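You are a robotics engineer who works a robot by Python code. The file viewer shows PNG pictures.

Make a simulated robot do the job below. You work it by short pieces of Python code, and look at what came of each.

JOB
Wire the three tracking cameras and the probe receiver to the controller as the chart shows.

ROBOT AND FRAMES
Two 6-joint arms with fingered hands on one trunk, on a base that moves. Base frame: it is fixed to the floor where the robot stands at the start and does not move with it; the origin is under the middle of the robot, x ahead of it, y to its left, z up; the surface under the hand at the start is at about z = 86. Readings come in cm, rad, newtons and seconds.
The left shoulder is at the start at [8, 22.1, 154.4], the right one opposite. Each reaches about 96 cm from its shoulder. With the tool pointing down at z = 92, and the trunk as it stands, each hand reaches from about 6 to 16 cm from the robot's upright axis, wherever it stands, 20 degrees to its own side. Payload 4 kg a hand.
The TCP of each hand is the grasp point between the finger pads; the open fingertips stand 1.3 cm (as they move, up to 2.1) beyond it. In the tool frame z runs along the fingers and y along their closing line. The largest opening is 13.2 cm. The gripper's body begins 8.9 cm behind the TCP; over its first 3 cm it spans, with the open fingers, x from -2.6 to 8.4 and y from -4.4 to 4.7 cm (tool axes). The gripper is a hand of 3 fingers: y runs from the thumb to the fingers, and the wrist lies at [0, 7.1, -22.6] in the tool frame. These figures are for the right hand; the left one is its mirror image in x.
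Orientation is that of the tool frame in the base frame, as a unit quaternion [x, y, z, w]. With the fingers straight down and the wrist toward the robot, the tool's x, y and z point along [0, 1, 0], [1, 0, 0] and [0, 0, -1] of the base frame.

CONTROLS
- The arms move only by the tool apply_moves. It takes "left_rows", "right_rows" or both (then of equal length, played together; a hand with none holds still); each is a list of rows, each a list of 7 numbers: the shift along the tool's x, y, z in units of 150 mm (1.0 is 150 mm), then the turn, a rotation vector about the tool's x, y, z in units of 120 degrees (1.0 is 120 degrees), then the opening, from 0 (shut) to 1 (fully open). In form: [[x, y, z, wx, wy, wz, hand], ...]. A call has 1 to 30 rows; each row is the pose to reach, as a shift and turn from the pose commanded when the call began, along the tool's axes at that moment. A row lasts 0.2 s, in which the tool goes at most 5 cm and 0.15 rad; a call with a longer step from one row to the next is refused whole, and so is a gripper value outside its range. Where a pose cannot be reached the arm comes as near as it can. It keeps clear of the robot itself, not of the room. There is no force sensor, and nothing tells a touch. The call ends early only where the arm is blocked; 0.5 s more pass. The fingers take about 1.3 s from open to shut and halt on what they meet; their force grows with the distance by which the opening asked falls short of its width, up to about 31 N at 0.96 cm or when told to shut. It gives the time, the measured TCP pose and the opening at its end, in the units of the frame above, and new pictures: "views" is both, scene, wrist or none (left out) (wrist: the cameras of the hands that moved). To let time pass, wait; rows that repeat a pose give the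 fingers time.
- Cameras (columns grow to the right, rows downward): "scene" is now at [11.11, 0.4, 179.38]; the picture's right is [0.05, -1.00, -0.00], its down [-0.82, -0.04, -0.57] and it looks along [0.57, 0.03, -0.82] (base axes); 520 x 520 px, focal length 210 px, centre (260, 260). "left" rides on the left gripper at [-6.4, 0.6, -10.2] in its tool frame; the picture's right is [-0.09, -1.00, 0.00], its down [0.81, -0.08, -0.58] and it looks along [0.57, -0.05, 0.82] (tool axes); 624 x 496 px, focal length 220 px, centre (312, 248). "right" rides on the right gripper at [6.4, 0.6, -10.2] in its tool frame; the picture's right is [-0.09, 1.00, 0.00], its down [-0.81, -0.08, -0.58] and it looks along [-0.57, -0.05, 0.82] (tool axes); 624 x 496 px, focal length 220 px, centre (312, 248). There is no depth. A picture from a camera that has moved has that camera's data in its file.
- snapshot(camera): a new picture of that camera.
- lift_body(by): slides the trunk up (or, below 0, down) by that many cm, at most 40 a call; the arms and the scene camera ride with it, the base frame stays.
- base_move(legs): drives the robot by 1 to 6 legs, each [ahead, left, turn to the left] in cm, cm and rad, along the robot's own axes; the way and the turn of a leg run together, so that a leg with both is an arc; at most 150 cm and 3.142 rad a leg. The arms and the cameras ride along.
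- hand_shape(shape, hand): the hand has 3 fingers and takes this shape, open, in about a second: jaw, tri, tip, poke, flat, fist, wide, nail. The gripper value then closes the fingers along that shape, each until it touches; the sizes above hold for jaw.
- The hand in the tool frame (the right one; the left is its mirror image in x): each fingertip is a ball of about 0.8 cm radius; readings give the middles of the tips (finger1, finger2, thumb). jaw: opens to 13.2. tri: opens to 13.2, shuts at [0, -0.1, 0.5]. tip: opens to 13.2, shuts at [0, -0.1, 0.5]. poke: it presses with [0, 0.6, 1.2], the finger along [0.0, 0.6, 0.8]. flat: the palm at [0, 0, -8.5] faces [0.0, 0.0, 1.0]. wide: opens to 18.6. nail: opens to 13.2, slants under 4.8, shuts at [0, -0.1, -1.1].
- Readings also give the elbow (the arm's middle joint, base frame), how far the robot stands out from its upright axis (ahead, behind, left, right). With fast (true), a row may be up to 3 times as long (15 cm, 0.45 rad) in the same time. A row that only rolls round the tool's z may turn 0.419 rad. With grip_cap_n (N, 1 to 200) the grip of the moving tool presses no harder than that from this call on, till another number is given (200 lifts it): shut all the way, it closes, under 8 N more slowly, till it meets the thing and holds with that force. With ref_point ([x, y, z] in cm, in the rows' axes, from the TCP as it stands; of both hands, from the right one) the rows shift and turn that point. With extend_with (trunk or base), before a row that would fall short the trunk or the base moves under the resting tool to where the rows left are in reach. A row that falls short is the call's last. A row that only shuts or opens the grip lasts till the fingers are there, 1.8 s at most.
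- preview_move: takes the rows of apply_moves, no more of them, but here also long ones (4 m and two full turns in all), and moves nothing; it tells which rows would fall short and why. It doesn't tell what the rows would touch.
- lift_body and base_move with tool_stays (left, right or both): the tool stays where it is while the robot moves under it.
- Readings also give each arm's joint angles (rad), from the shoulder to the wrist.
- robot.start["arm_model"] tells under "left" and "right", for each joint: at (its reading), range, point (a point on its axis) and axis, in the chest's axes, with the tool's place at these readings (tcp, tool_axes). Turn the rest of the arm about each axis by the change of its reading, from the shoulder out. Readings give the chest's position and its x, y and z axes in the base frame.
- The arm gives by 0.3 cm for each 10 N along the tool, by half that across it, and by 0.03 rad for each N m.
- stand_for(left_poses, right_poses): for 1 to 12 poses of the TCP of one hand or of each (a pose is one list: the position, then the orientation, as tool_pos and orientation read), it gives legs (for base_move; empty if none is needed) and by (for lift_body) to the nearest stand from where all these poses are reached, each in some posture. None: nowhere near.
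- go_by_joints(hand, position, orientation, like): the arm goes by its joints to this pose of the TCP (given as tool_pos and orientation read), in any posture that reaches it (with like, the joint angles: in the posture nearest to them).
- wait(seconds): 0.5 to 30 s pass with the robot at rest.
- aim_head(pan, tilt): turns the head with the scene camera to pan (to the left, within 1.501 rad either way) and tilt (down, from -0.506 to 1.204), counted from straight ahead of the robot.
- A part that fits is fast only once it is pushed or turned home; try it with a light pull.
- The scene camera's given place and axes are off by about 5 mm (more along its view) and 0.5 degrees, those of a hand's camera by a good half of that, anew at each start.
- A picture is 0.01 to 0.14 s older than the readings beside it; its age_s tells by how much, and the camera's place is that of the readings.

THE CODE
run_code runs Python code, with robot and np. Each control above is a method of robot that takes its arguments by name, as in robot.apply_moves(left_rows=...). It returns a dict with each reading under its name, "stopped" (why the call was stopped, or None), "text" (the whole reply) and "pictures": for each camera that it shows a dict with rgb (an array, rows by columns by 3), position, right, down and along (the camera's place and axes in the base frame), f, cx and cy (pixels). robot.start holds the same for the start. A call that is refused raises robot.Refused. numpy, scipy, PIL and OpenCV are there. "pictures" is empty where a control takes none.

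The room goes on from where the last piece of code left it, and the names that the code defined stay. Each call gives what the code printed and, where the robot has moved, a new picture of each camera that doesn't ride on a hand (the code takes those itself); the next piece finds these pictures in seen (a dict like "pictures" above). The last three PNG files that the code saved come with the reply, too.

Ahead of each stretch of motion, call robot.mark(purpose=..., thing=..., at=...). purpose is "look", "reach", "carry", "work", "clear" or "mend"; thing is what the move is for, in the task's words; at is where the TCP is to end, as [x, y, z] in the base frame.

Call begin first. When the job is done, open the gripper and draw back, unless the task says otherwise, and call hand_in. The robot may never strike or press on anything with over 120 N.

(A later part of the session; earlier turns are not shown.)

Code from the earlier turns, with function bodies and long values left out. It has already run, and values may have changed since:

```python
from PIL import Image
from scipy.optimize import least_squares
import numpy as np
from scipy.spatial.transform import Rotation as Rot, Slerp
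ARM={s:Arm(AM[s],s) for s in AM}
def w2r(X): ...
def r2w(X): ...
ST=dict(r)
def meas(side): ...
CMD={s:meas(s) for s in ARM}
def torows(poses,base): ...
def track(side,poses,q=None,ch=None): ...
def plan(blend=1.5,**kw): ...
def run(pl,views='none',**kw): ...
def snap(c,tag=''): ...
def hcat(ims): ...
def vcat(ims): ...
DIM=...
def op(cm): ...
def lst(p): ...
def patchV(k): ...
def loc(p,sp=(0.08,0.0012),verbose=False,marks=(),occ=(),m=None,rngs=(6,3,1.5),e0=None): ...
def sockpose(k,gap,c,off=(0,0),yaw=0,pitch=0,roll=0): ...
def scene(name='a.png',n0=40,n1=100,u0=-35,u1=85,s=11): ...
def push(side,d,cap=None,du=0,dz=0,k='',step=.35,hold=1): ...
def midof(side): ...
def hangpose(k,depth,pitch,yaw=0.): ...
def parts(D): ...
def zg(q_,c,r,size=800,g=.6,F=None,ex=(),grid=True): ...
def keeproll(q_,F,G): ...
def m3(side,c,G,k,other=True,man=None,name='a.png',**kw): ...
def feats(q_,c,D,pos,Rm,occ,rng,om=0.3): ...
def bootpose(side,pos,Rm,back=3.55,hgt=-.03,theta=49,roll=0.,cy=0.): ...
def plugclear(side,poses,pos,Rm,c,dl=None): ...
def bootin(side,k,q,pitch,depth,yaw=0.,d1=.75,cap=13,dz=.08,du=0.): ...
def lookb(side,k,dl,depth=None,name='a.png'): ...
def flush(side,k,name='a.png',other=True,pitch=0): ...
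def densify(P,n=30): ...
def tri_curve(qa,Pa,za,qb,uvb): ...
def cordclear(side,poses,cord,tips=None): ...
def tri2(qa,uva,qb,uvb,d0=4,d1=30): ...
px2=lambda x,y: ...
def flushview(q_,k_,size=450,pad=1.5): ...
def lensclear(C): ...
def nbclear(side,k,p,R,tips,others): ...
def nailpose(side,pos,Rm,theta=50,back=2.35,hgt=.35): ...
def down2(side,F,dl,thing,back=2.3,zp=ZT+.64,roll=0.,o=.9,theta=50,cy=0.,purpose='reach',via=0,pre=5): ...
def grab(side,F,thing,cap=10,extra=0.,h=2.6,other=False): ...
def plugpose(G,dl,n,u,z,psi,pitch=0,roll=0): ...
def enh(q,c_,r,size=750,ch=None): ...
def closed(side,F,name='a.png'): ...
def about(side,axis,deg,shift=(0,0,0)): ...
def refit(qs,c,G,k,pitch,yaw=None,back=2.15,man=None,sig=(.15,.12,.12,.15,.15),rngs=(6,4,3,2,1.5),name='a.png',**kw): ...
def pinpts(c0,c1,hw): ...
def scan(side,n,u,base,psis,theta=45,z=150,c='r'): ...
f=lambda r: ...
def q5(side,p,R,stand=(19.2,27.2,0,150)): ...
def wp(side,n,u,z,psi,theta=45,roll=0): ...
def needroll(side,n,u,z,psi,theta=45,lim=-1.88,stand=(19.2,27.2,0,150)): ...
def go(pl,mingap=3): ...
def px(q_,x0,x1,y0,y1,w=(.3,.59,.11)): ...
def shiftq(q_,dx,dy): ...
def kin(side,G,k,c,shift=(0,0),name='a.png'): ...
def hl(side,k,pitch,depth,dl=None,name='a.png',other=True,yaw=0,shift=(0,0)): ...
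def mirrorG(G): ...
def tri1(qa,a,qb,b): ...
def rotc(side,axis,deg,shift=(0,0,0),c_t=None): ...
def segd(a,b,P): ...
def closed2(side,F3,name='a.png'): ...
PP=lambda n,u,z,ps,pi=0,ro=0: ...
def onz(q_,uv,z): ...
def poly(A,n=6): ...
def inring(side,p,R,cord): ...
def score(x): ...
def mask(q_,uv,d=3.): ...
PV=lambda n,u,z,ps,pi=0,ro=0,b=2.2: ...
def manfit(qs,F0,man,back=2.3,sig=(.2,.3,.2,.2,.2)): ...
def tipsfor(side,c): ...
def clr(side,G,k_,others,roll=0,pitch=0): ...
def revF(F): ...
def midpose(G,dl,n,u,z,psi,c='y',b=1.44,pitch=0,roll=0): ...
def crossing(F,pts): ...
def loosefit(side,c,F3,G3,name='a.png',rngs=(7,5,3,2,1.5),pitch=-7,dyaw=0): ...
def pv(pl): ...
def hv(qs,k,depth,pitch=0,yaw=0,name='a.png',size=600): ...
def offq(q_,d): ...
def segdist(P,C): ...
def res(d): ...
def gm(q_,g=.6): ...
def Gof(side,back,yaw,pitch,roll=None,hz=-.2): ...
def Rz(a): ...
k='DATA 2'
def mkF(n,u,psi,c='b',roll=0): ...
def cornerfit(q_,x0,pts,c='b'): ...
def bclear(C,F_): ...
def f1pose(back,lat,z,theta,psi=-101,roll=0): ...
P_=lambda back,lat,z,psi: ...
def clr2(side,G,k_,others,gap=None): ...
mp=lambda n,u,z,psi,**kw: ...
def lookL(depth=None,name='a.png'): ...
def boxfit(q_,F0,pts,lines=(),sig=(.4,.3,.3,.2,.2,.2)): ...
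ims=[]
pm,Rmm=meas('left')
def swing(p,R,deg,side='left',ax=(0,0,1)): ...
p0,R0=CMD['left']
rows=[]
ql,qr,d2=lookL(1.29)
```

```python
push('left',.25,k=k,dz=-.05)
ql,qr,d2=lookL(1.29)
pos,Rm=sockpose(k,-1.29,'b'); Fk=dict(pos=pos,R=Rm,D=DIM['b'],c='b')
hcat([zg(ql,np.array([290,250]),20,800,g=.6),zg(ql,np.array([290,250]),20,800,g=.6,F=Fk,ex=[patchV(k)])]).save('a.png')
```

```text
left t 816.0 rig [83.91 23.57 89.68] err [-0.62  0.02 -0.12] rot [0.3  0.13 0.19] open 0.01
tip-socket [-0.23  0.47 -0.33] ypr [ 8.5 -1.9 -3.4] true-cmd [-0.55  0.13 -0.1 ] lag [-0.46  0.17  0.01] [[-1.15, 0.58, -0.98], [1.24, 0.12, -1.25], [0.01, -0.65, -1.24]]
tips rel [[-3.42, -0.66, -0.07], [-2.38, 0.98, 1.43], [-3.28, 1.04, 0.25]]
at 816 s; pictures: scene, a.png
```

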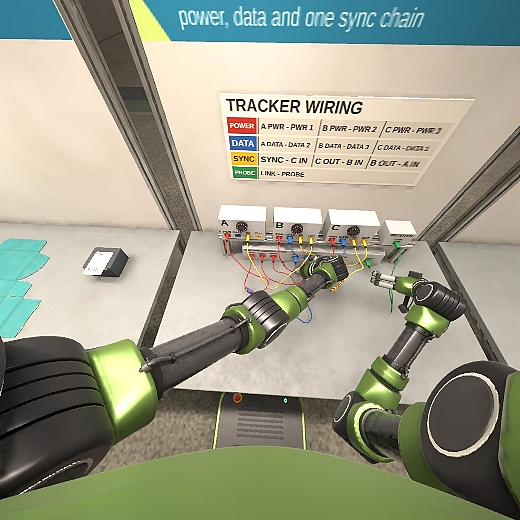

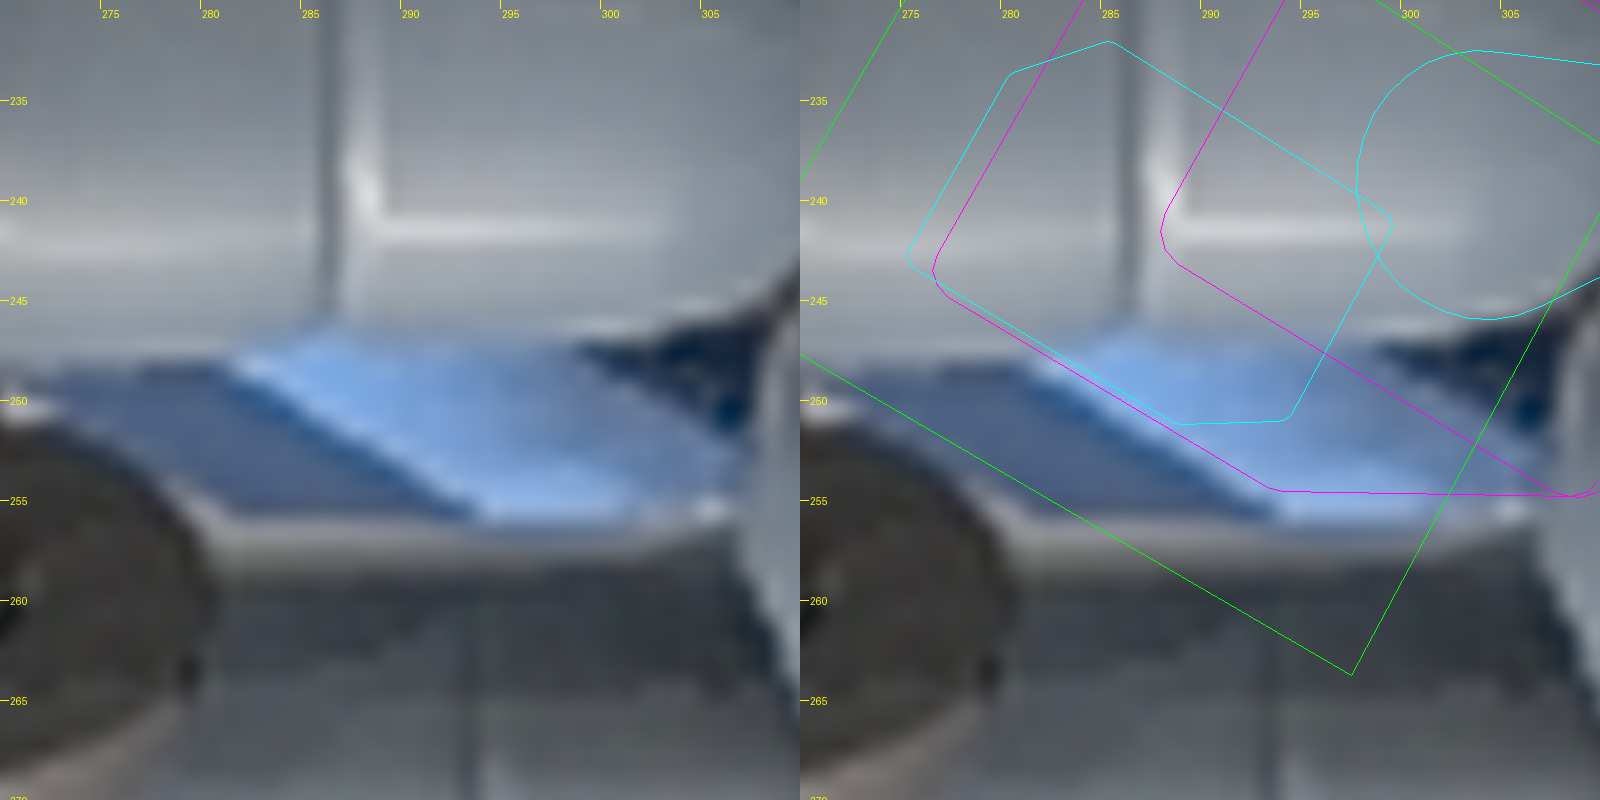

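```python
push('left',-1.0,cap=9,k=k,du=-.05)
ql,qr,d2=lookL(1.29)
hcat([zg(ql,np.array([290,250]),20,800,g=.6),zg(ql,np.array([290,250]),20,800,g=.6,F=Fk,ex=[patchV(k)])]).save('b.png')
```

```text
left t 817.3 rig [83.66 23.48 89.8 ] err [ 0.14 -0.02  0.  ] rot [ 0.04 -0.13  0.1 ] open 0.01
tip-socket [-0.61  0.23 -0.31] ypr [ 8.7 -1.8 -3.7] true-cmd [ 0.07 -0.06 -0.08] lag [ 0.17 -0.02  0.03] [[-1.29, 0.71, -0.98], [1.21, 0.16, -1.29], [-0.03, -0.62, -1.32]]
tips rel [[-3.83, -1.08, -0.08], [-2.79, 0.7, 1.47], [-3.73, 0.76, 0.31]]
at 817 s; pictures: scene, a.png, b.png
```

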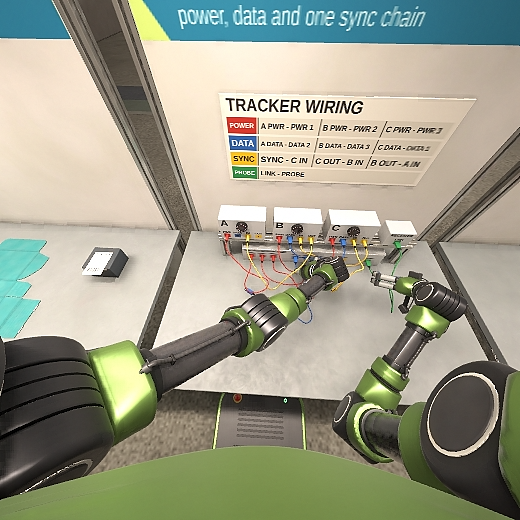

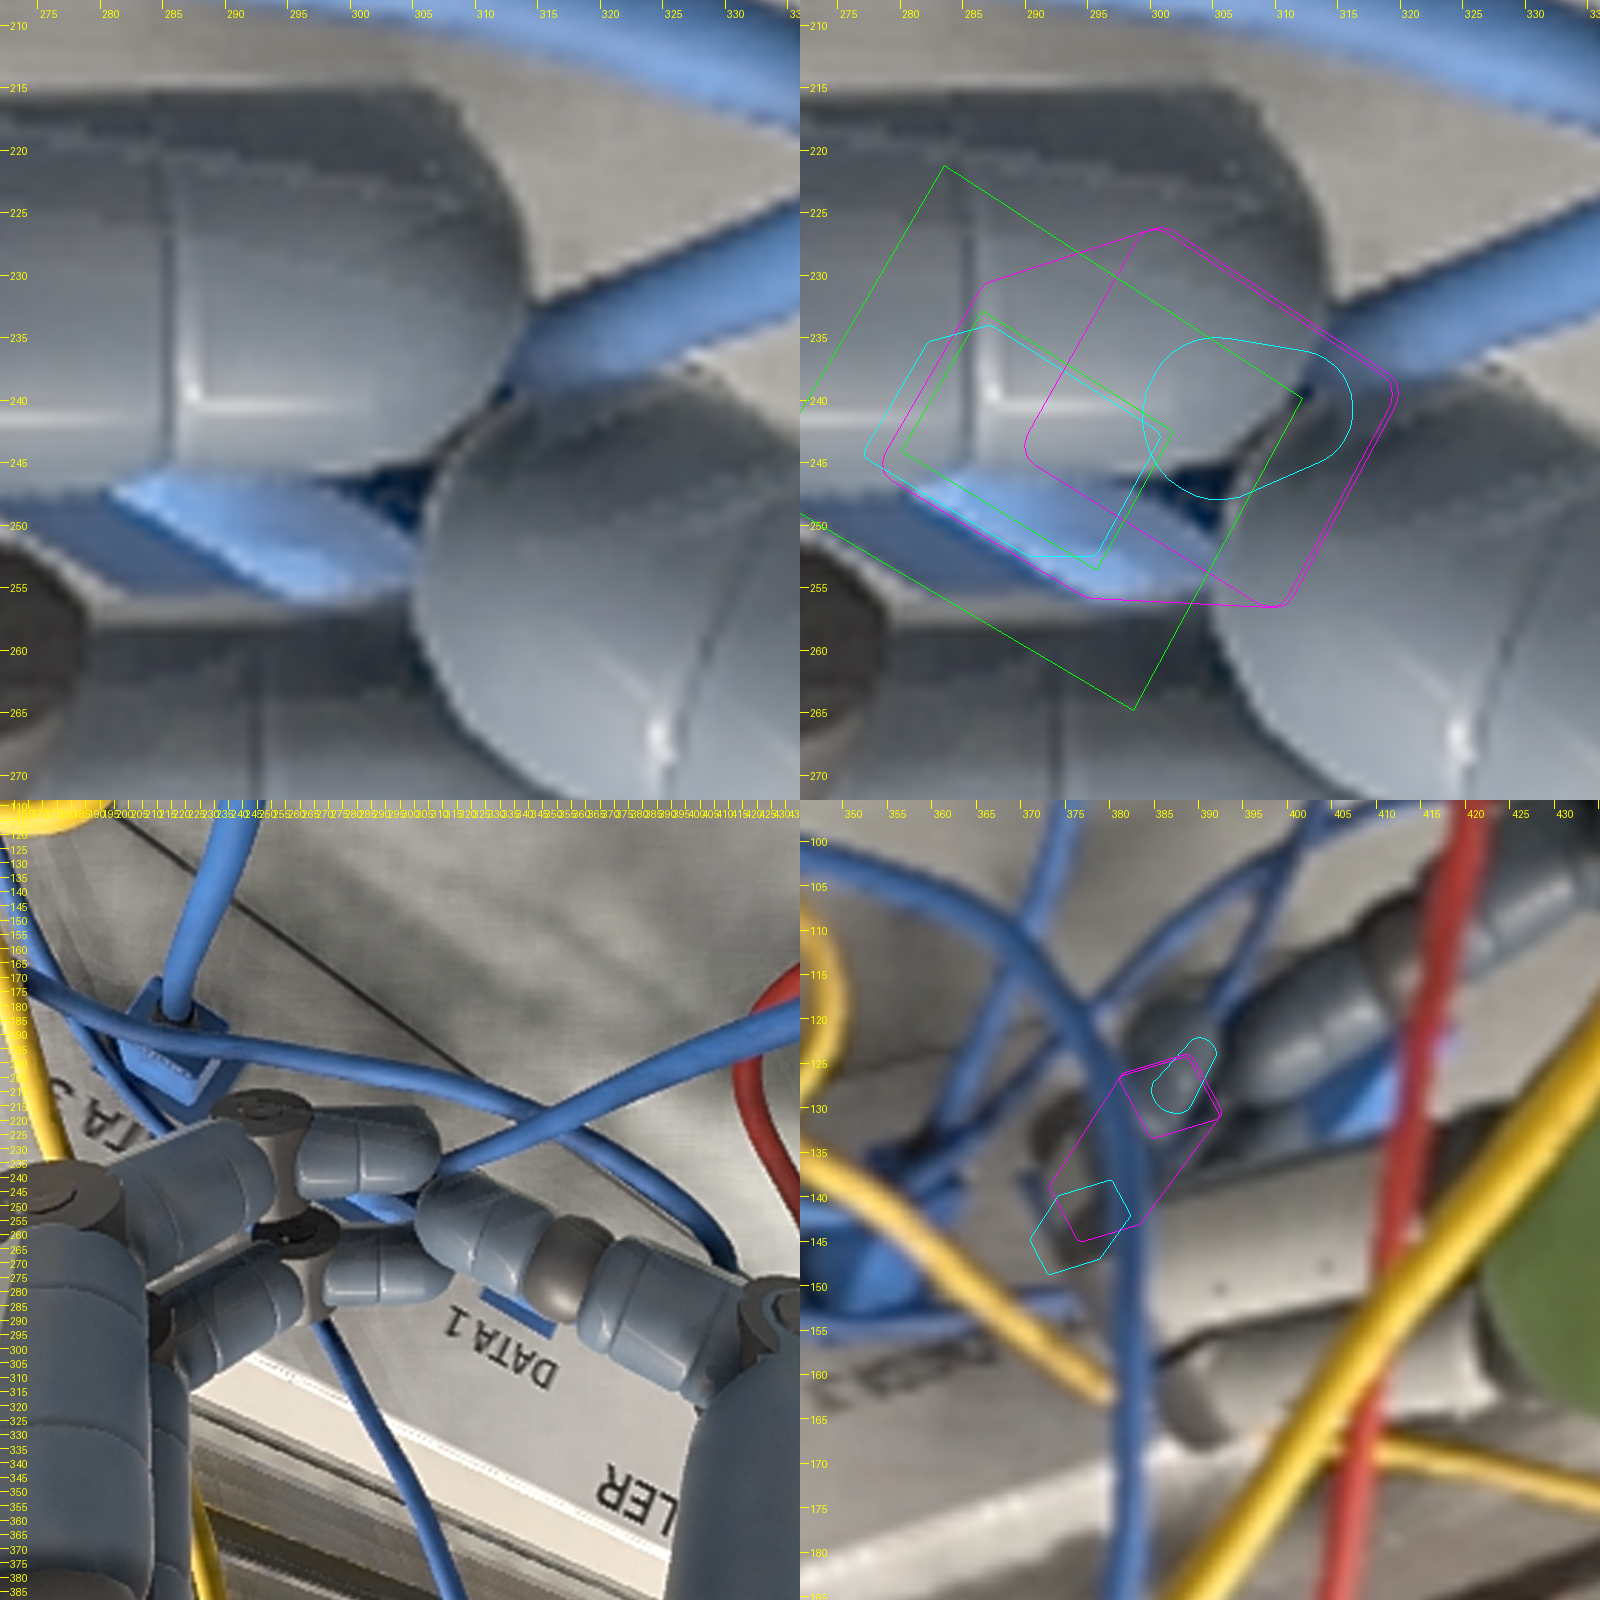

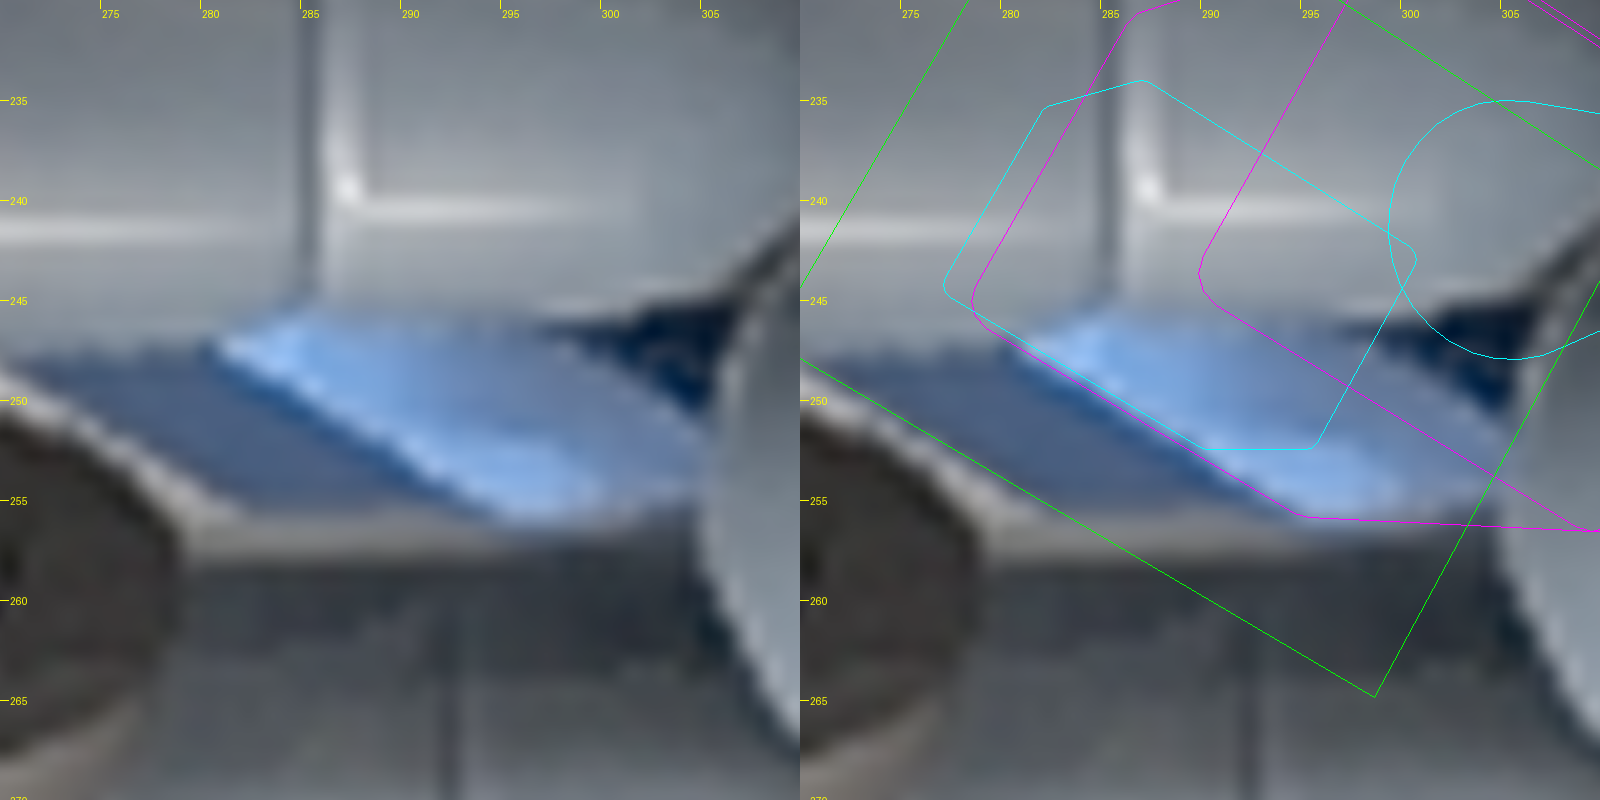

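```python
p0,R0=CMD['left']; zt=R0[:,2]
p1=p0+r2w([-.3,0,.1]); p2=p0-zt*3+r2w([-.8,0,0])
robot.mark(purpose='clear',thing='plug in DATA 2',at=lst(p2))
run({'left':[(p0,R0,op(1.2)),(p1,R0,op(1.5)),((p1+p2)/2,R0,op(1.5)),(p2,R0,op(1.5))]})
ql=loc(snap('left'),sp=(.15,.002)); qr=loc(snap('right'),sp=(.15,.002))
vcat([hcat([flushview(ql,kk,400) for kk in ('DATA 2','DATA 1','DATA 3')]+[flushview(qr,'DATA 2',400)]),hcat([Image.fromarray(ql['rgb']).resize((800,636)),Image.fromarray(qr['rgb']).resize((800,636))])]).save('a.png')
print(w2r(zt).round(2))
```

```text
left t 819.4 rig [80.55 23.58 91.63] err [ 0.06 -0.01 -0.17] rot [ 0.08 -0.22  0.12] open 1.48
[ 0.74 -0.03 -0.67]
at 819 s; pictures: scene, a.png
```

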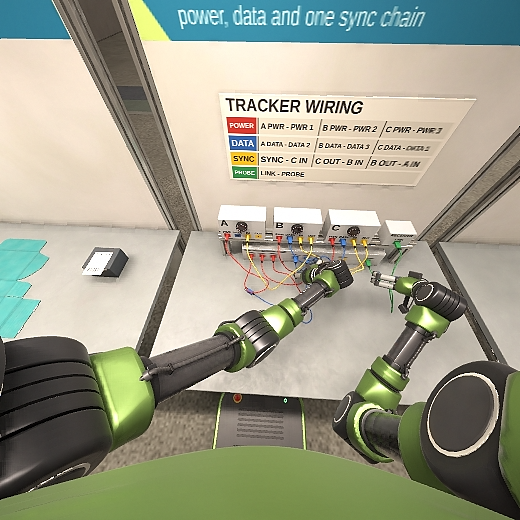

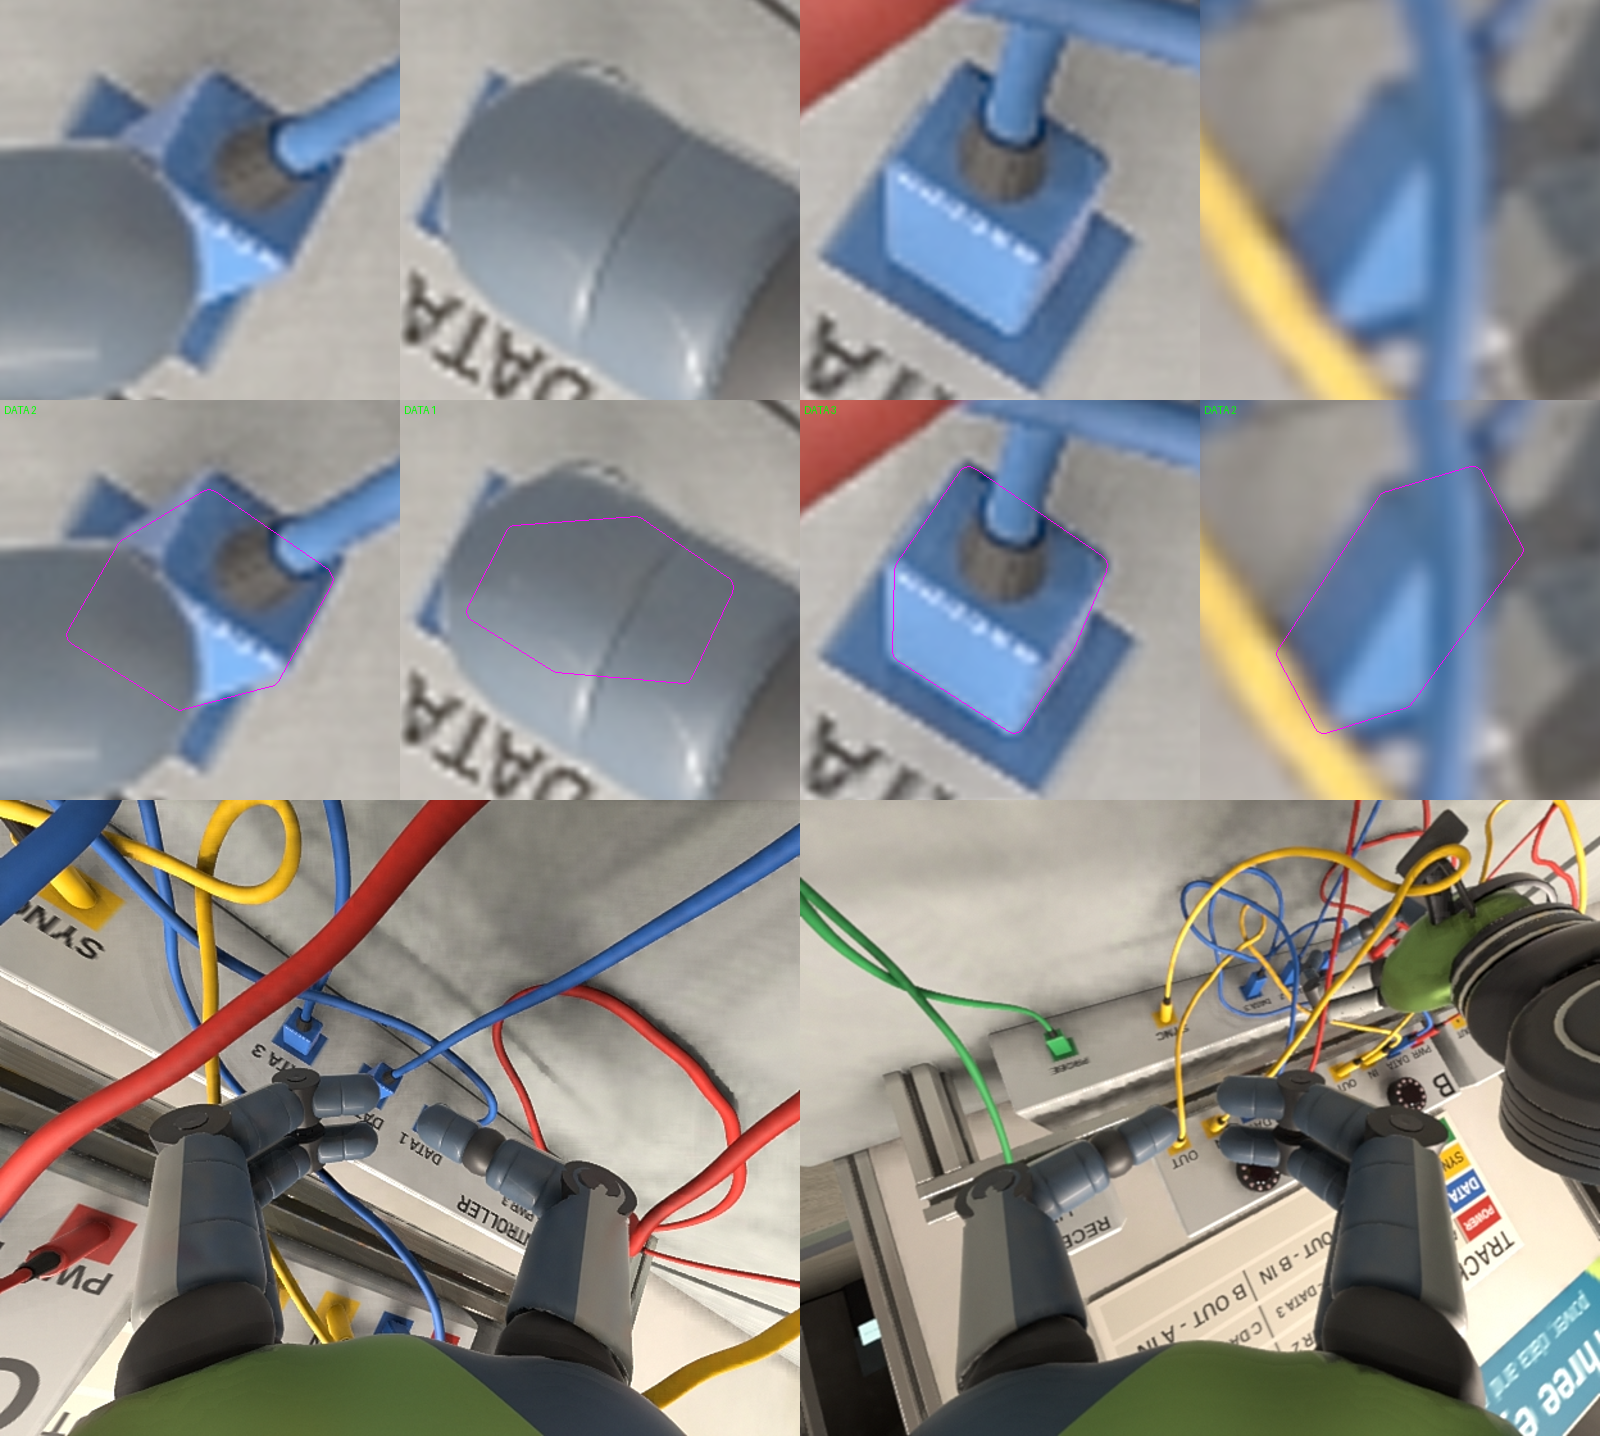

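```python
qs_=loc(snap('scene'),sp=(.1,.001),rngs=(2,1.5))
print('left cam',w2r(ql['position']).round(1),'right cam',w2r(qr['position']).round(1))
hcat([zg(qr,np.array([470,110]),130,900,g=.8),zg(qs_,np.array([300,285]),70,900,g=.9)]).save('a.png')
for s in ('left','right'):
    print(s,w2r(CMD[s][0]).round(1),ST[s+'_joint angles'])
```

```text
left cam [69.1 19.9 94.5] right cam [ 58.5  -1.2 104.9]
left [80.5 23.6 91.8] [-0.852, 0.623, 0.0, 0.908, -0.674, -1.693, 0.03]
right [ 70.2   2.  103.5] [0.639, -0.072, 0.0, 2.182, 0.188, -1.328, -1.979]
at 819 s; pictures: a.png
```

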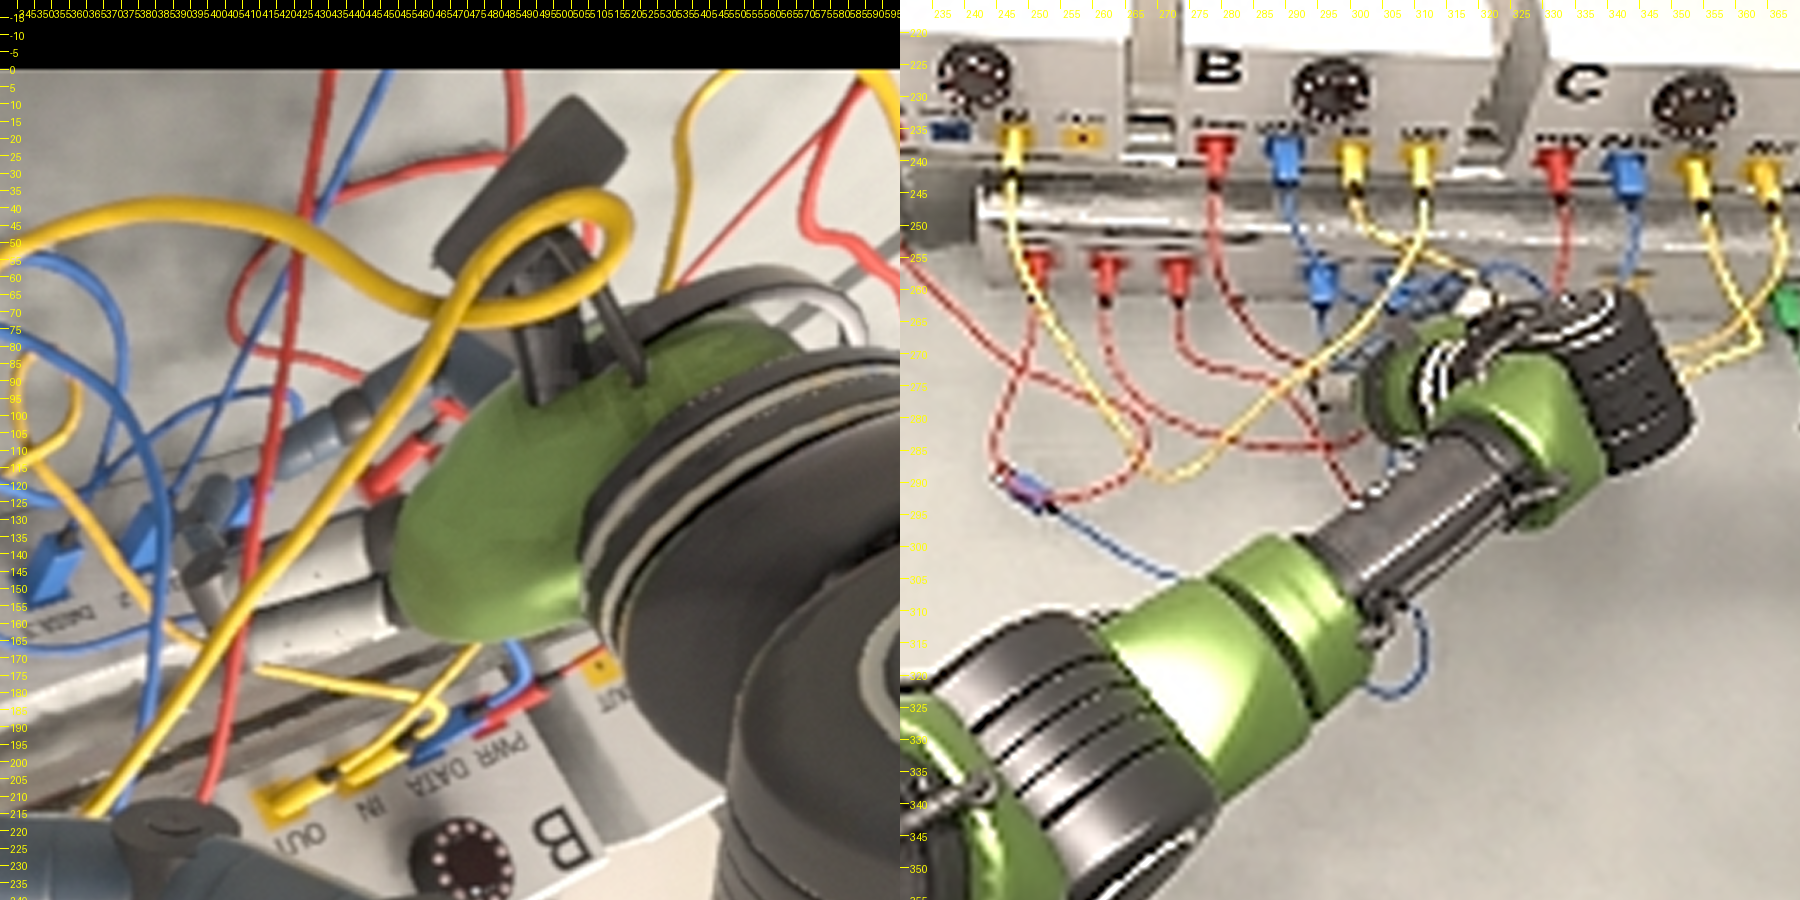

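```python
p0,R0=CMD['left']; zt=R0[:,2]
p2=p0-zt*13+r2w([-1.5,1,0])
pl=plan(blend=1,left=[(p2,R0,op(1.0),.6)])
robot.mark(purpose='clear',thing='plug in DATA 2',at=lst(p2))
go(pl)
ql=loc(snap('left'),sp=(.15,.002)); qr=loc(snap('right'),sp=(.15,.002))
vcat([hcat([flushview(ql,kk,320) for kk in ('DATA 2','DATA 1','DATA 3')]+[flushview(qr,kk,320) for kk in ('DATA 2','DATA 1')]),hcat([Image.fromarray(ql['rgb']).resize((800,636)),Image.fromarray(qr['rgb']).resize((800,636))])]).save('a.png')
```

```text
left rows 7 min margin [ 0.87  1.54  0.96  2.12 -0.09  2.87] max step 0.13 end q [-0.99  0.39  0.    1.55 -0.75 -2.09 -0.14]
at 819 s; pictures: a.png
```

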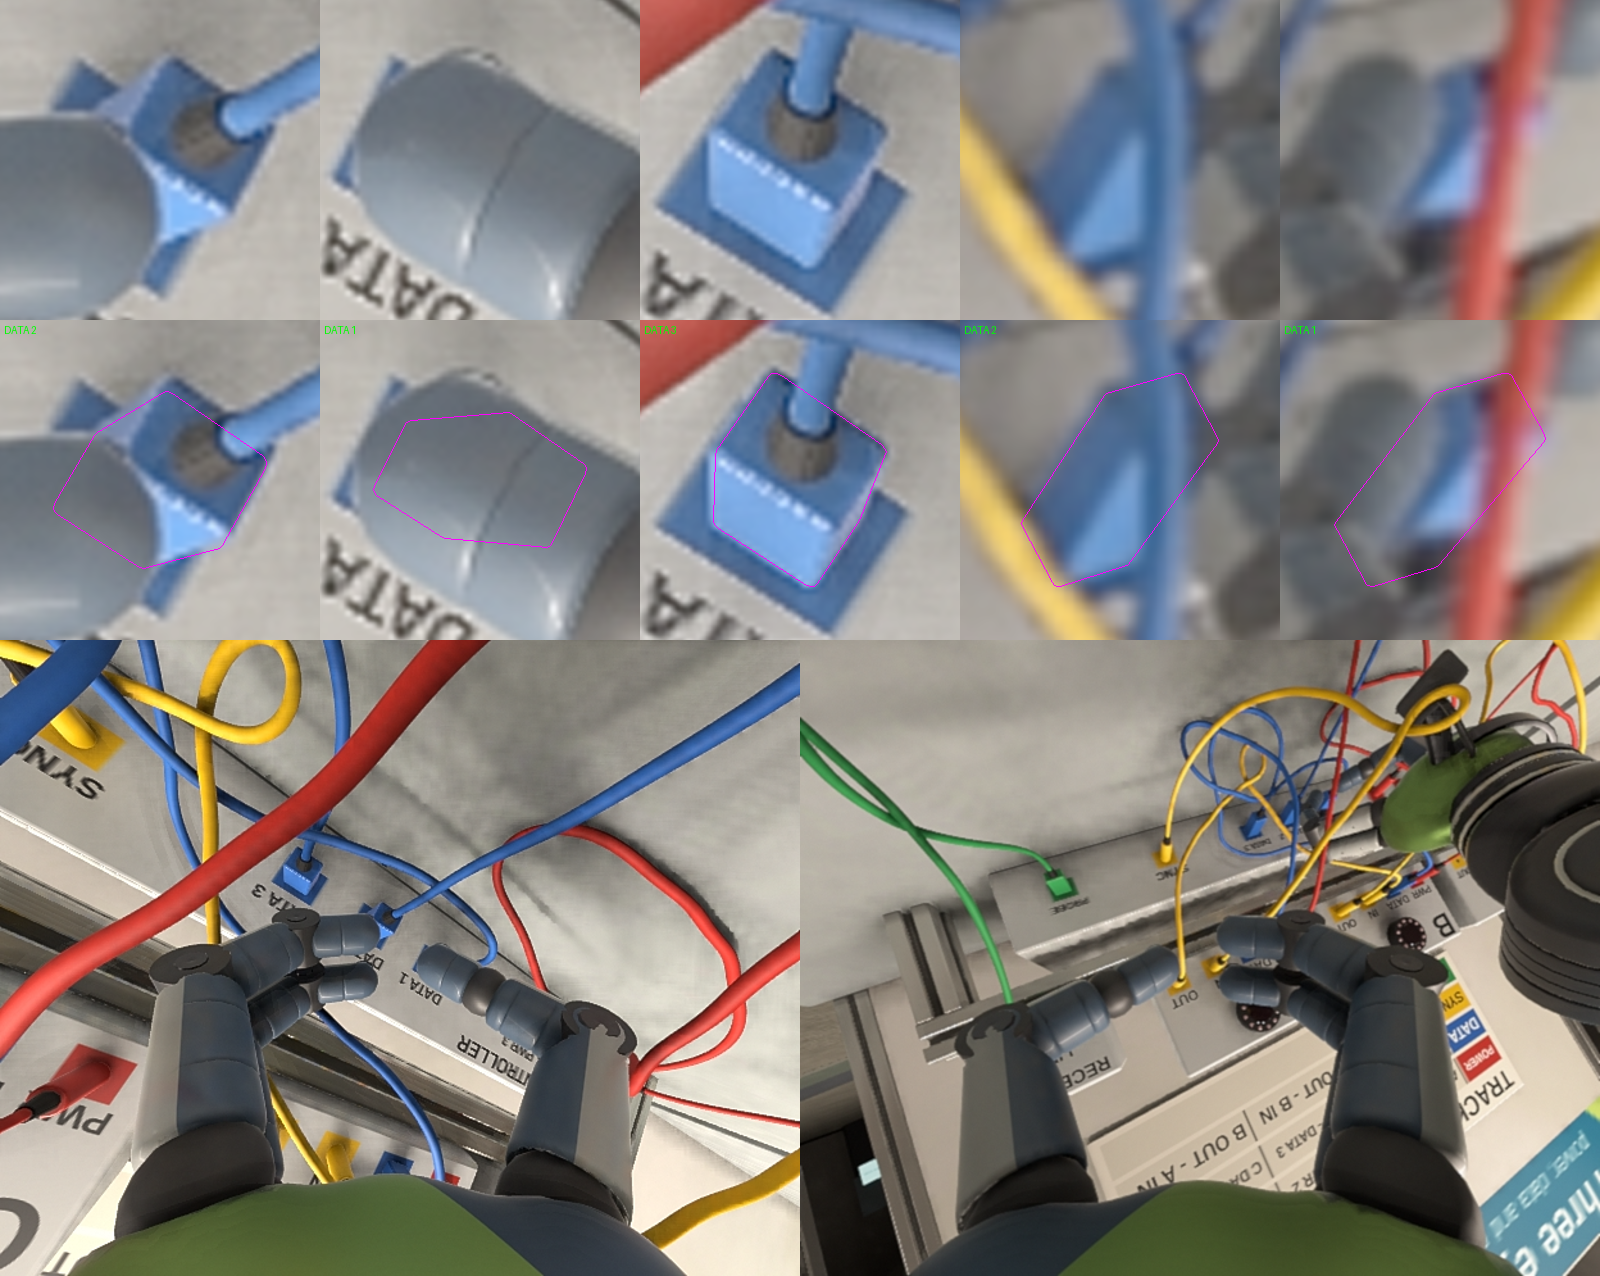

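```python
def wpof(side,p,R):
    best=None
    so=least_squares(lambda x:Rot.from_matrix(wp(side,0,0,0,*x)[1].T@R).as_rotvec(),[0,45,0]); return np.r_[w2r(p+R@midof(side)),so.x].round(1)
print(wpof('left',*CMD['left']),wpof('right',*CMD['right']))
for psi,th in ((8,48),(0,48),(-10,48),(-20,48),(0,58),(-10,58),(-20,58),(0,38),(-10,38)):
    p_,R_=wp('left',71,24.5,99.5,psi,th); qq=track('left',plan(left=[(p_,R_,0.1)])['left'])[-1]
    print(psi,th,None if qq is None else (qq.round(2),ARM['left'].margin(qq).min().round(2)))
```

```text
[79.6 23.3 91.9 -0.8 48.1 -5.2] [ 69.3   1.8 103.5  34.6  51.9  -0.1]
8 48 (array([-0.98,  0.53,  0.  ,  1.28, -0.76, -2.14,  0.  ]), np.float64(-0.13))
0 48 (array([-0.97,  0.46,  0.  ,  1.38, -0.79, -2.07, -0.14]), np.float64(-0.06))
-10 48 (array([-0.96,  0.39,  0.  ,  1.49, -0.81, -1.97, -0.31]), np.float64(0.04))
-20 48 (array([-0.94,  0.33,  0.  ,  1.59, -0.8 , -1.85, -0.47]), np.float64(0.15))
0 58 (array([-1.02,  0.41,  0.  ,  1.39, -0.89, -1.98, -0.02]), np.float64(0.03))
-10 58 (array([-1.  ,  0.33,  0.  ,  1.51, -0.9 , -1.86, -0.18]), np.float64(0.15))
-20 58 (array([-0.97,  0.25,  0.  ,  1.62, -0.87, -1.73, -0.33]), np.float64(0.28))
0 38 (array([-0.93,  0.53,  0.  ,  1.34, -0.7 , -2.15, -0.24]), np.float64(-0.15))
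-10 38 (array([-0.92,  0.47,  0.  ,  1.43, -0.73, -2.07, -0.42]), np.float64(-0.06))
at 819 s; pictures: none, as the robot has not moved
```

```python
w1=wp('left',75.5,23.7,95.5,-3,50,-4); w2=wp('left',69.5,25.5,100.5,-14,56,0)
pl=plan(blend=1.5,left=[(*w1,op(1.2),.55),(*w2,op(1.0),.6)])
robot.mark(purpose='clear',thing='plug in DATA 2',at=lst(w2[0]))
go(pl)
ql=loc(snap('left'),sp=(.15,.002)); qr=loc(snap('right'),sp=(.15,.002))
vcat([hcat([flushview(ql,kk,320) for kk in ('DATA 2','DATA 1','DATA 3')]+[flushview(qr,kk,320) for kk in ('DATA 2','DATA 1')]),hcat([Image.fromarray(ql['rgb']).resize((800,636)),Image.fromarray(qr['rgb']).resize((800,636))])]).save('a.png')
```

```text
left rows 8 min margin [0.87 1.42 0.93 1.97 0.14 2.71] max step 0.12 end q [-1.    0.27  0.    1.64 -0.89 -1.87 -0.29]
arm gap 6.2
left t 821.5 rig [ 70.39  25.59 100.21] err [-0.08  0.01 -0.31] rot [ 0.24  0.02 -0.2 ] open 1.02
at 822 s; pictures: scene, a.png
```

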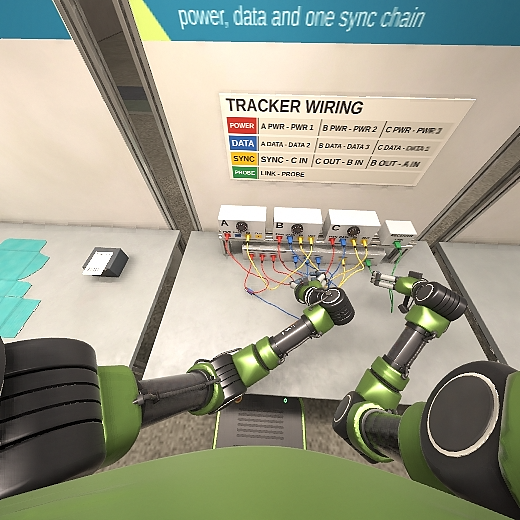

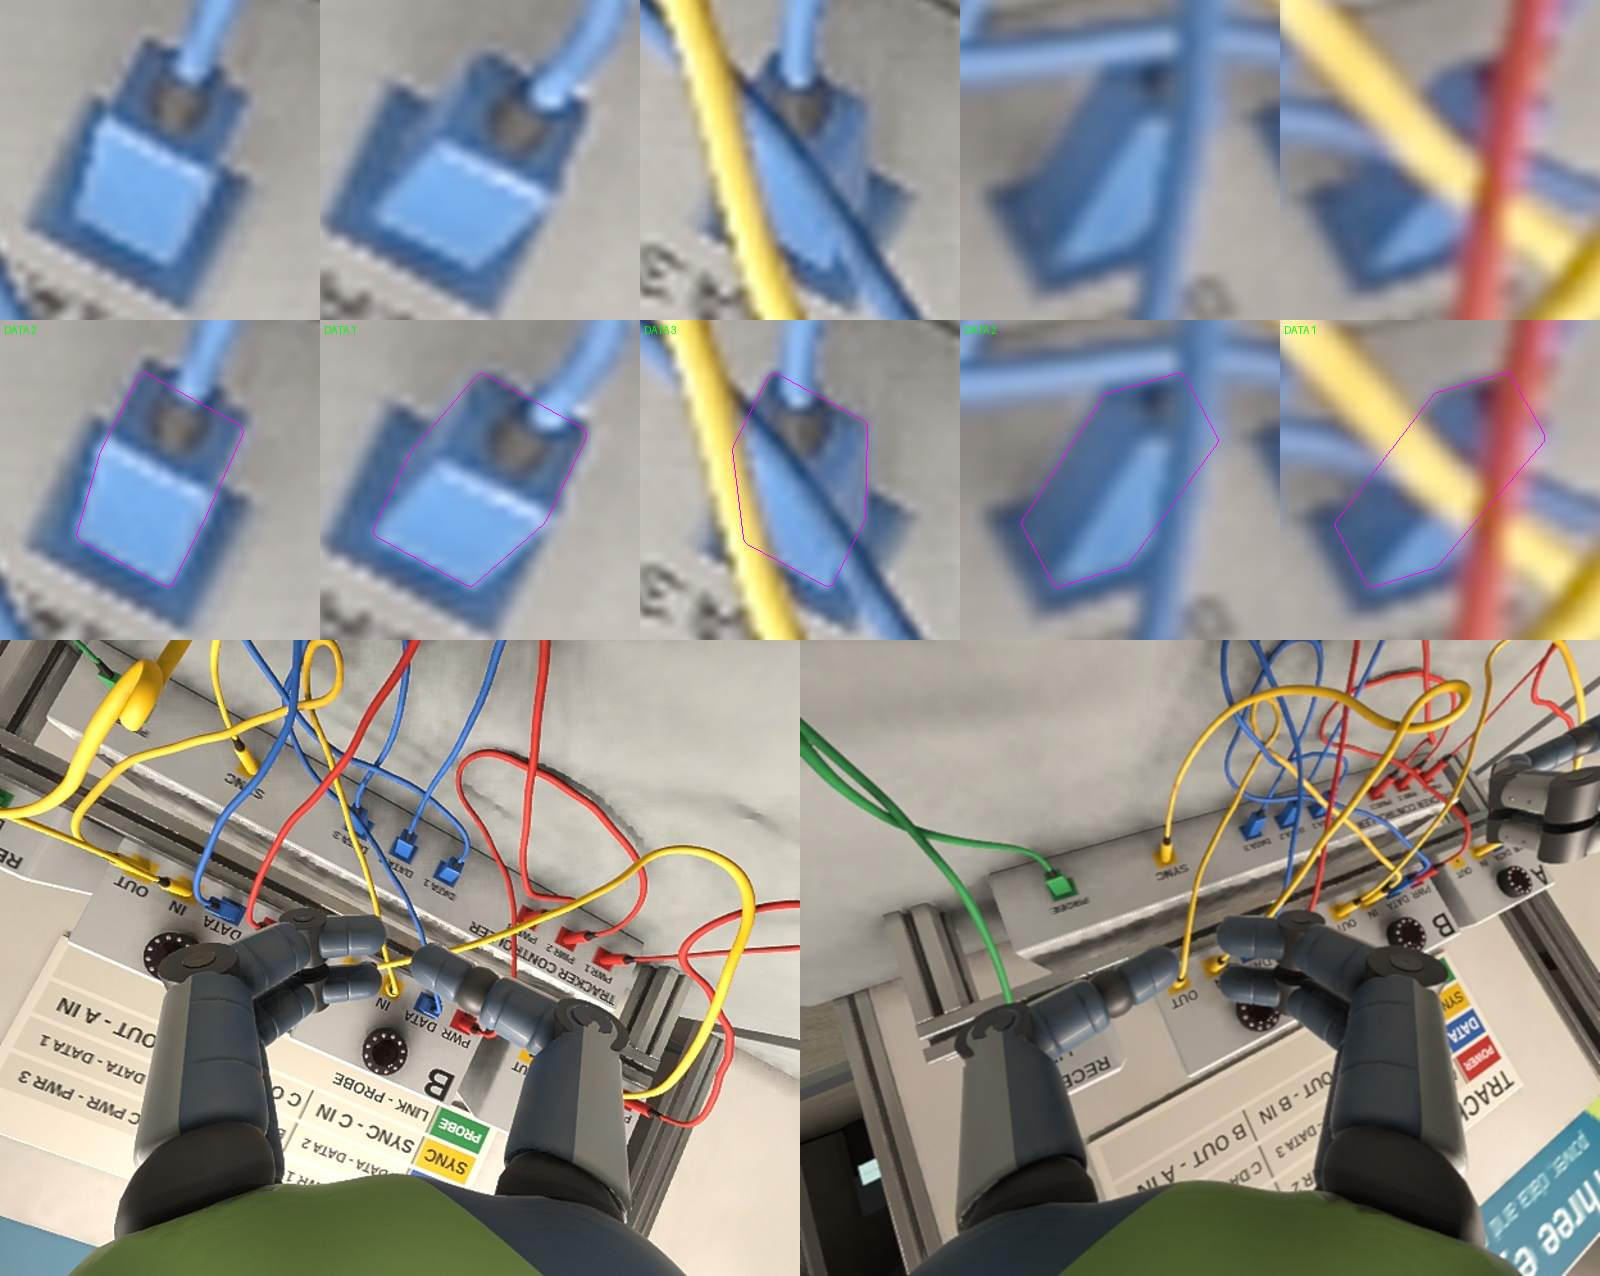

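```python
qs_=scene('b.png',50,95,15,70,22)
hcat([zg(qs_,np.array([262,275]),50,1000,g=.9)]).save('a.png')
```

```text
at 822 s; pictures: b.png, a.png
```

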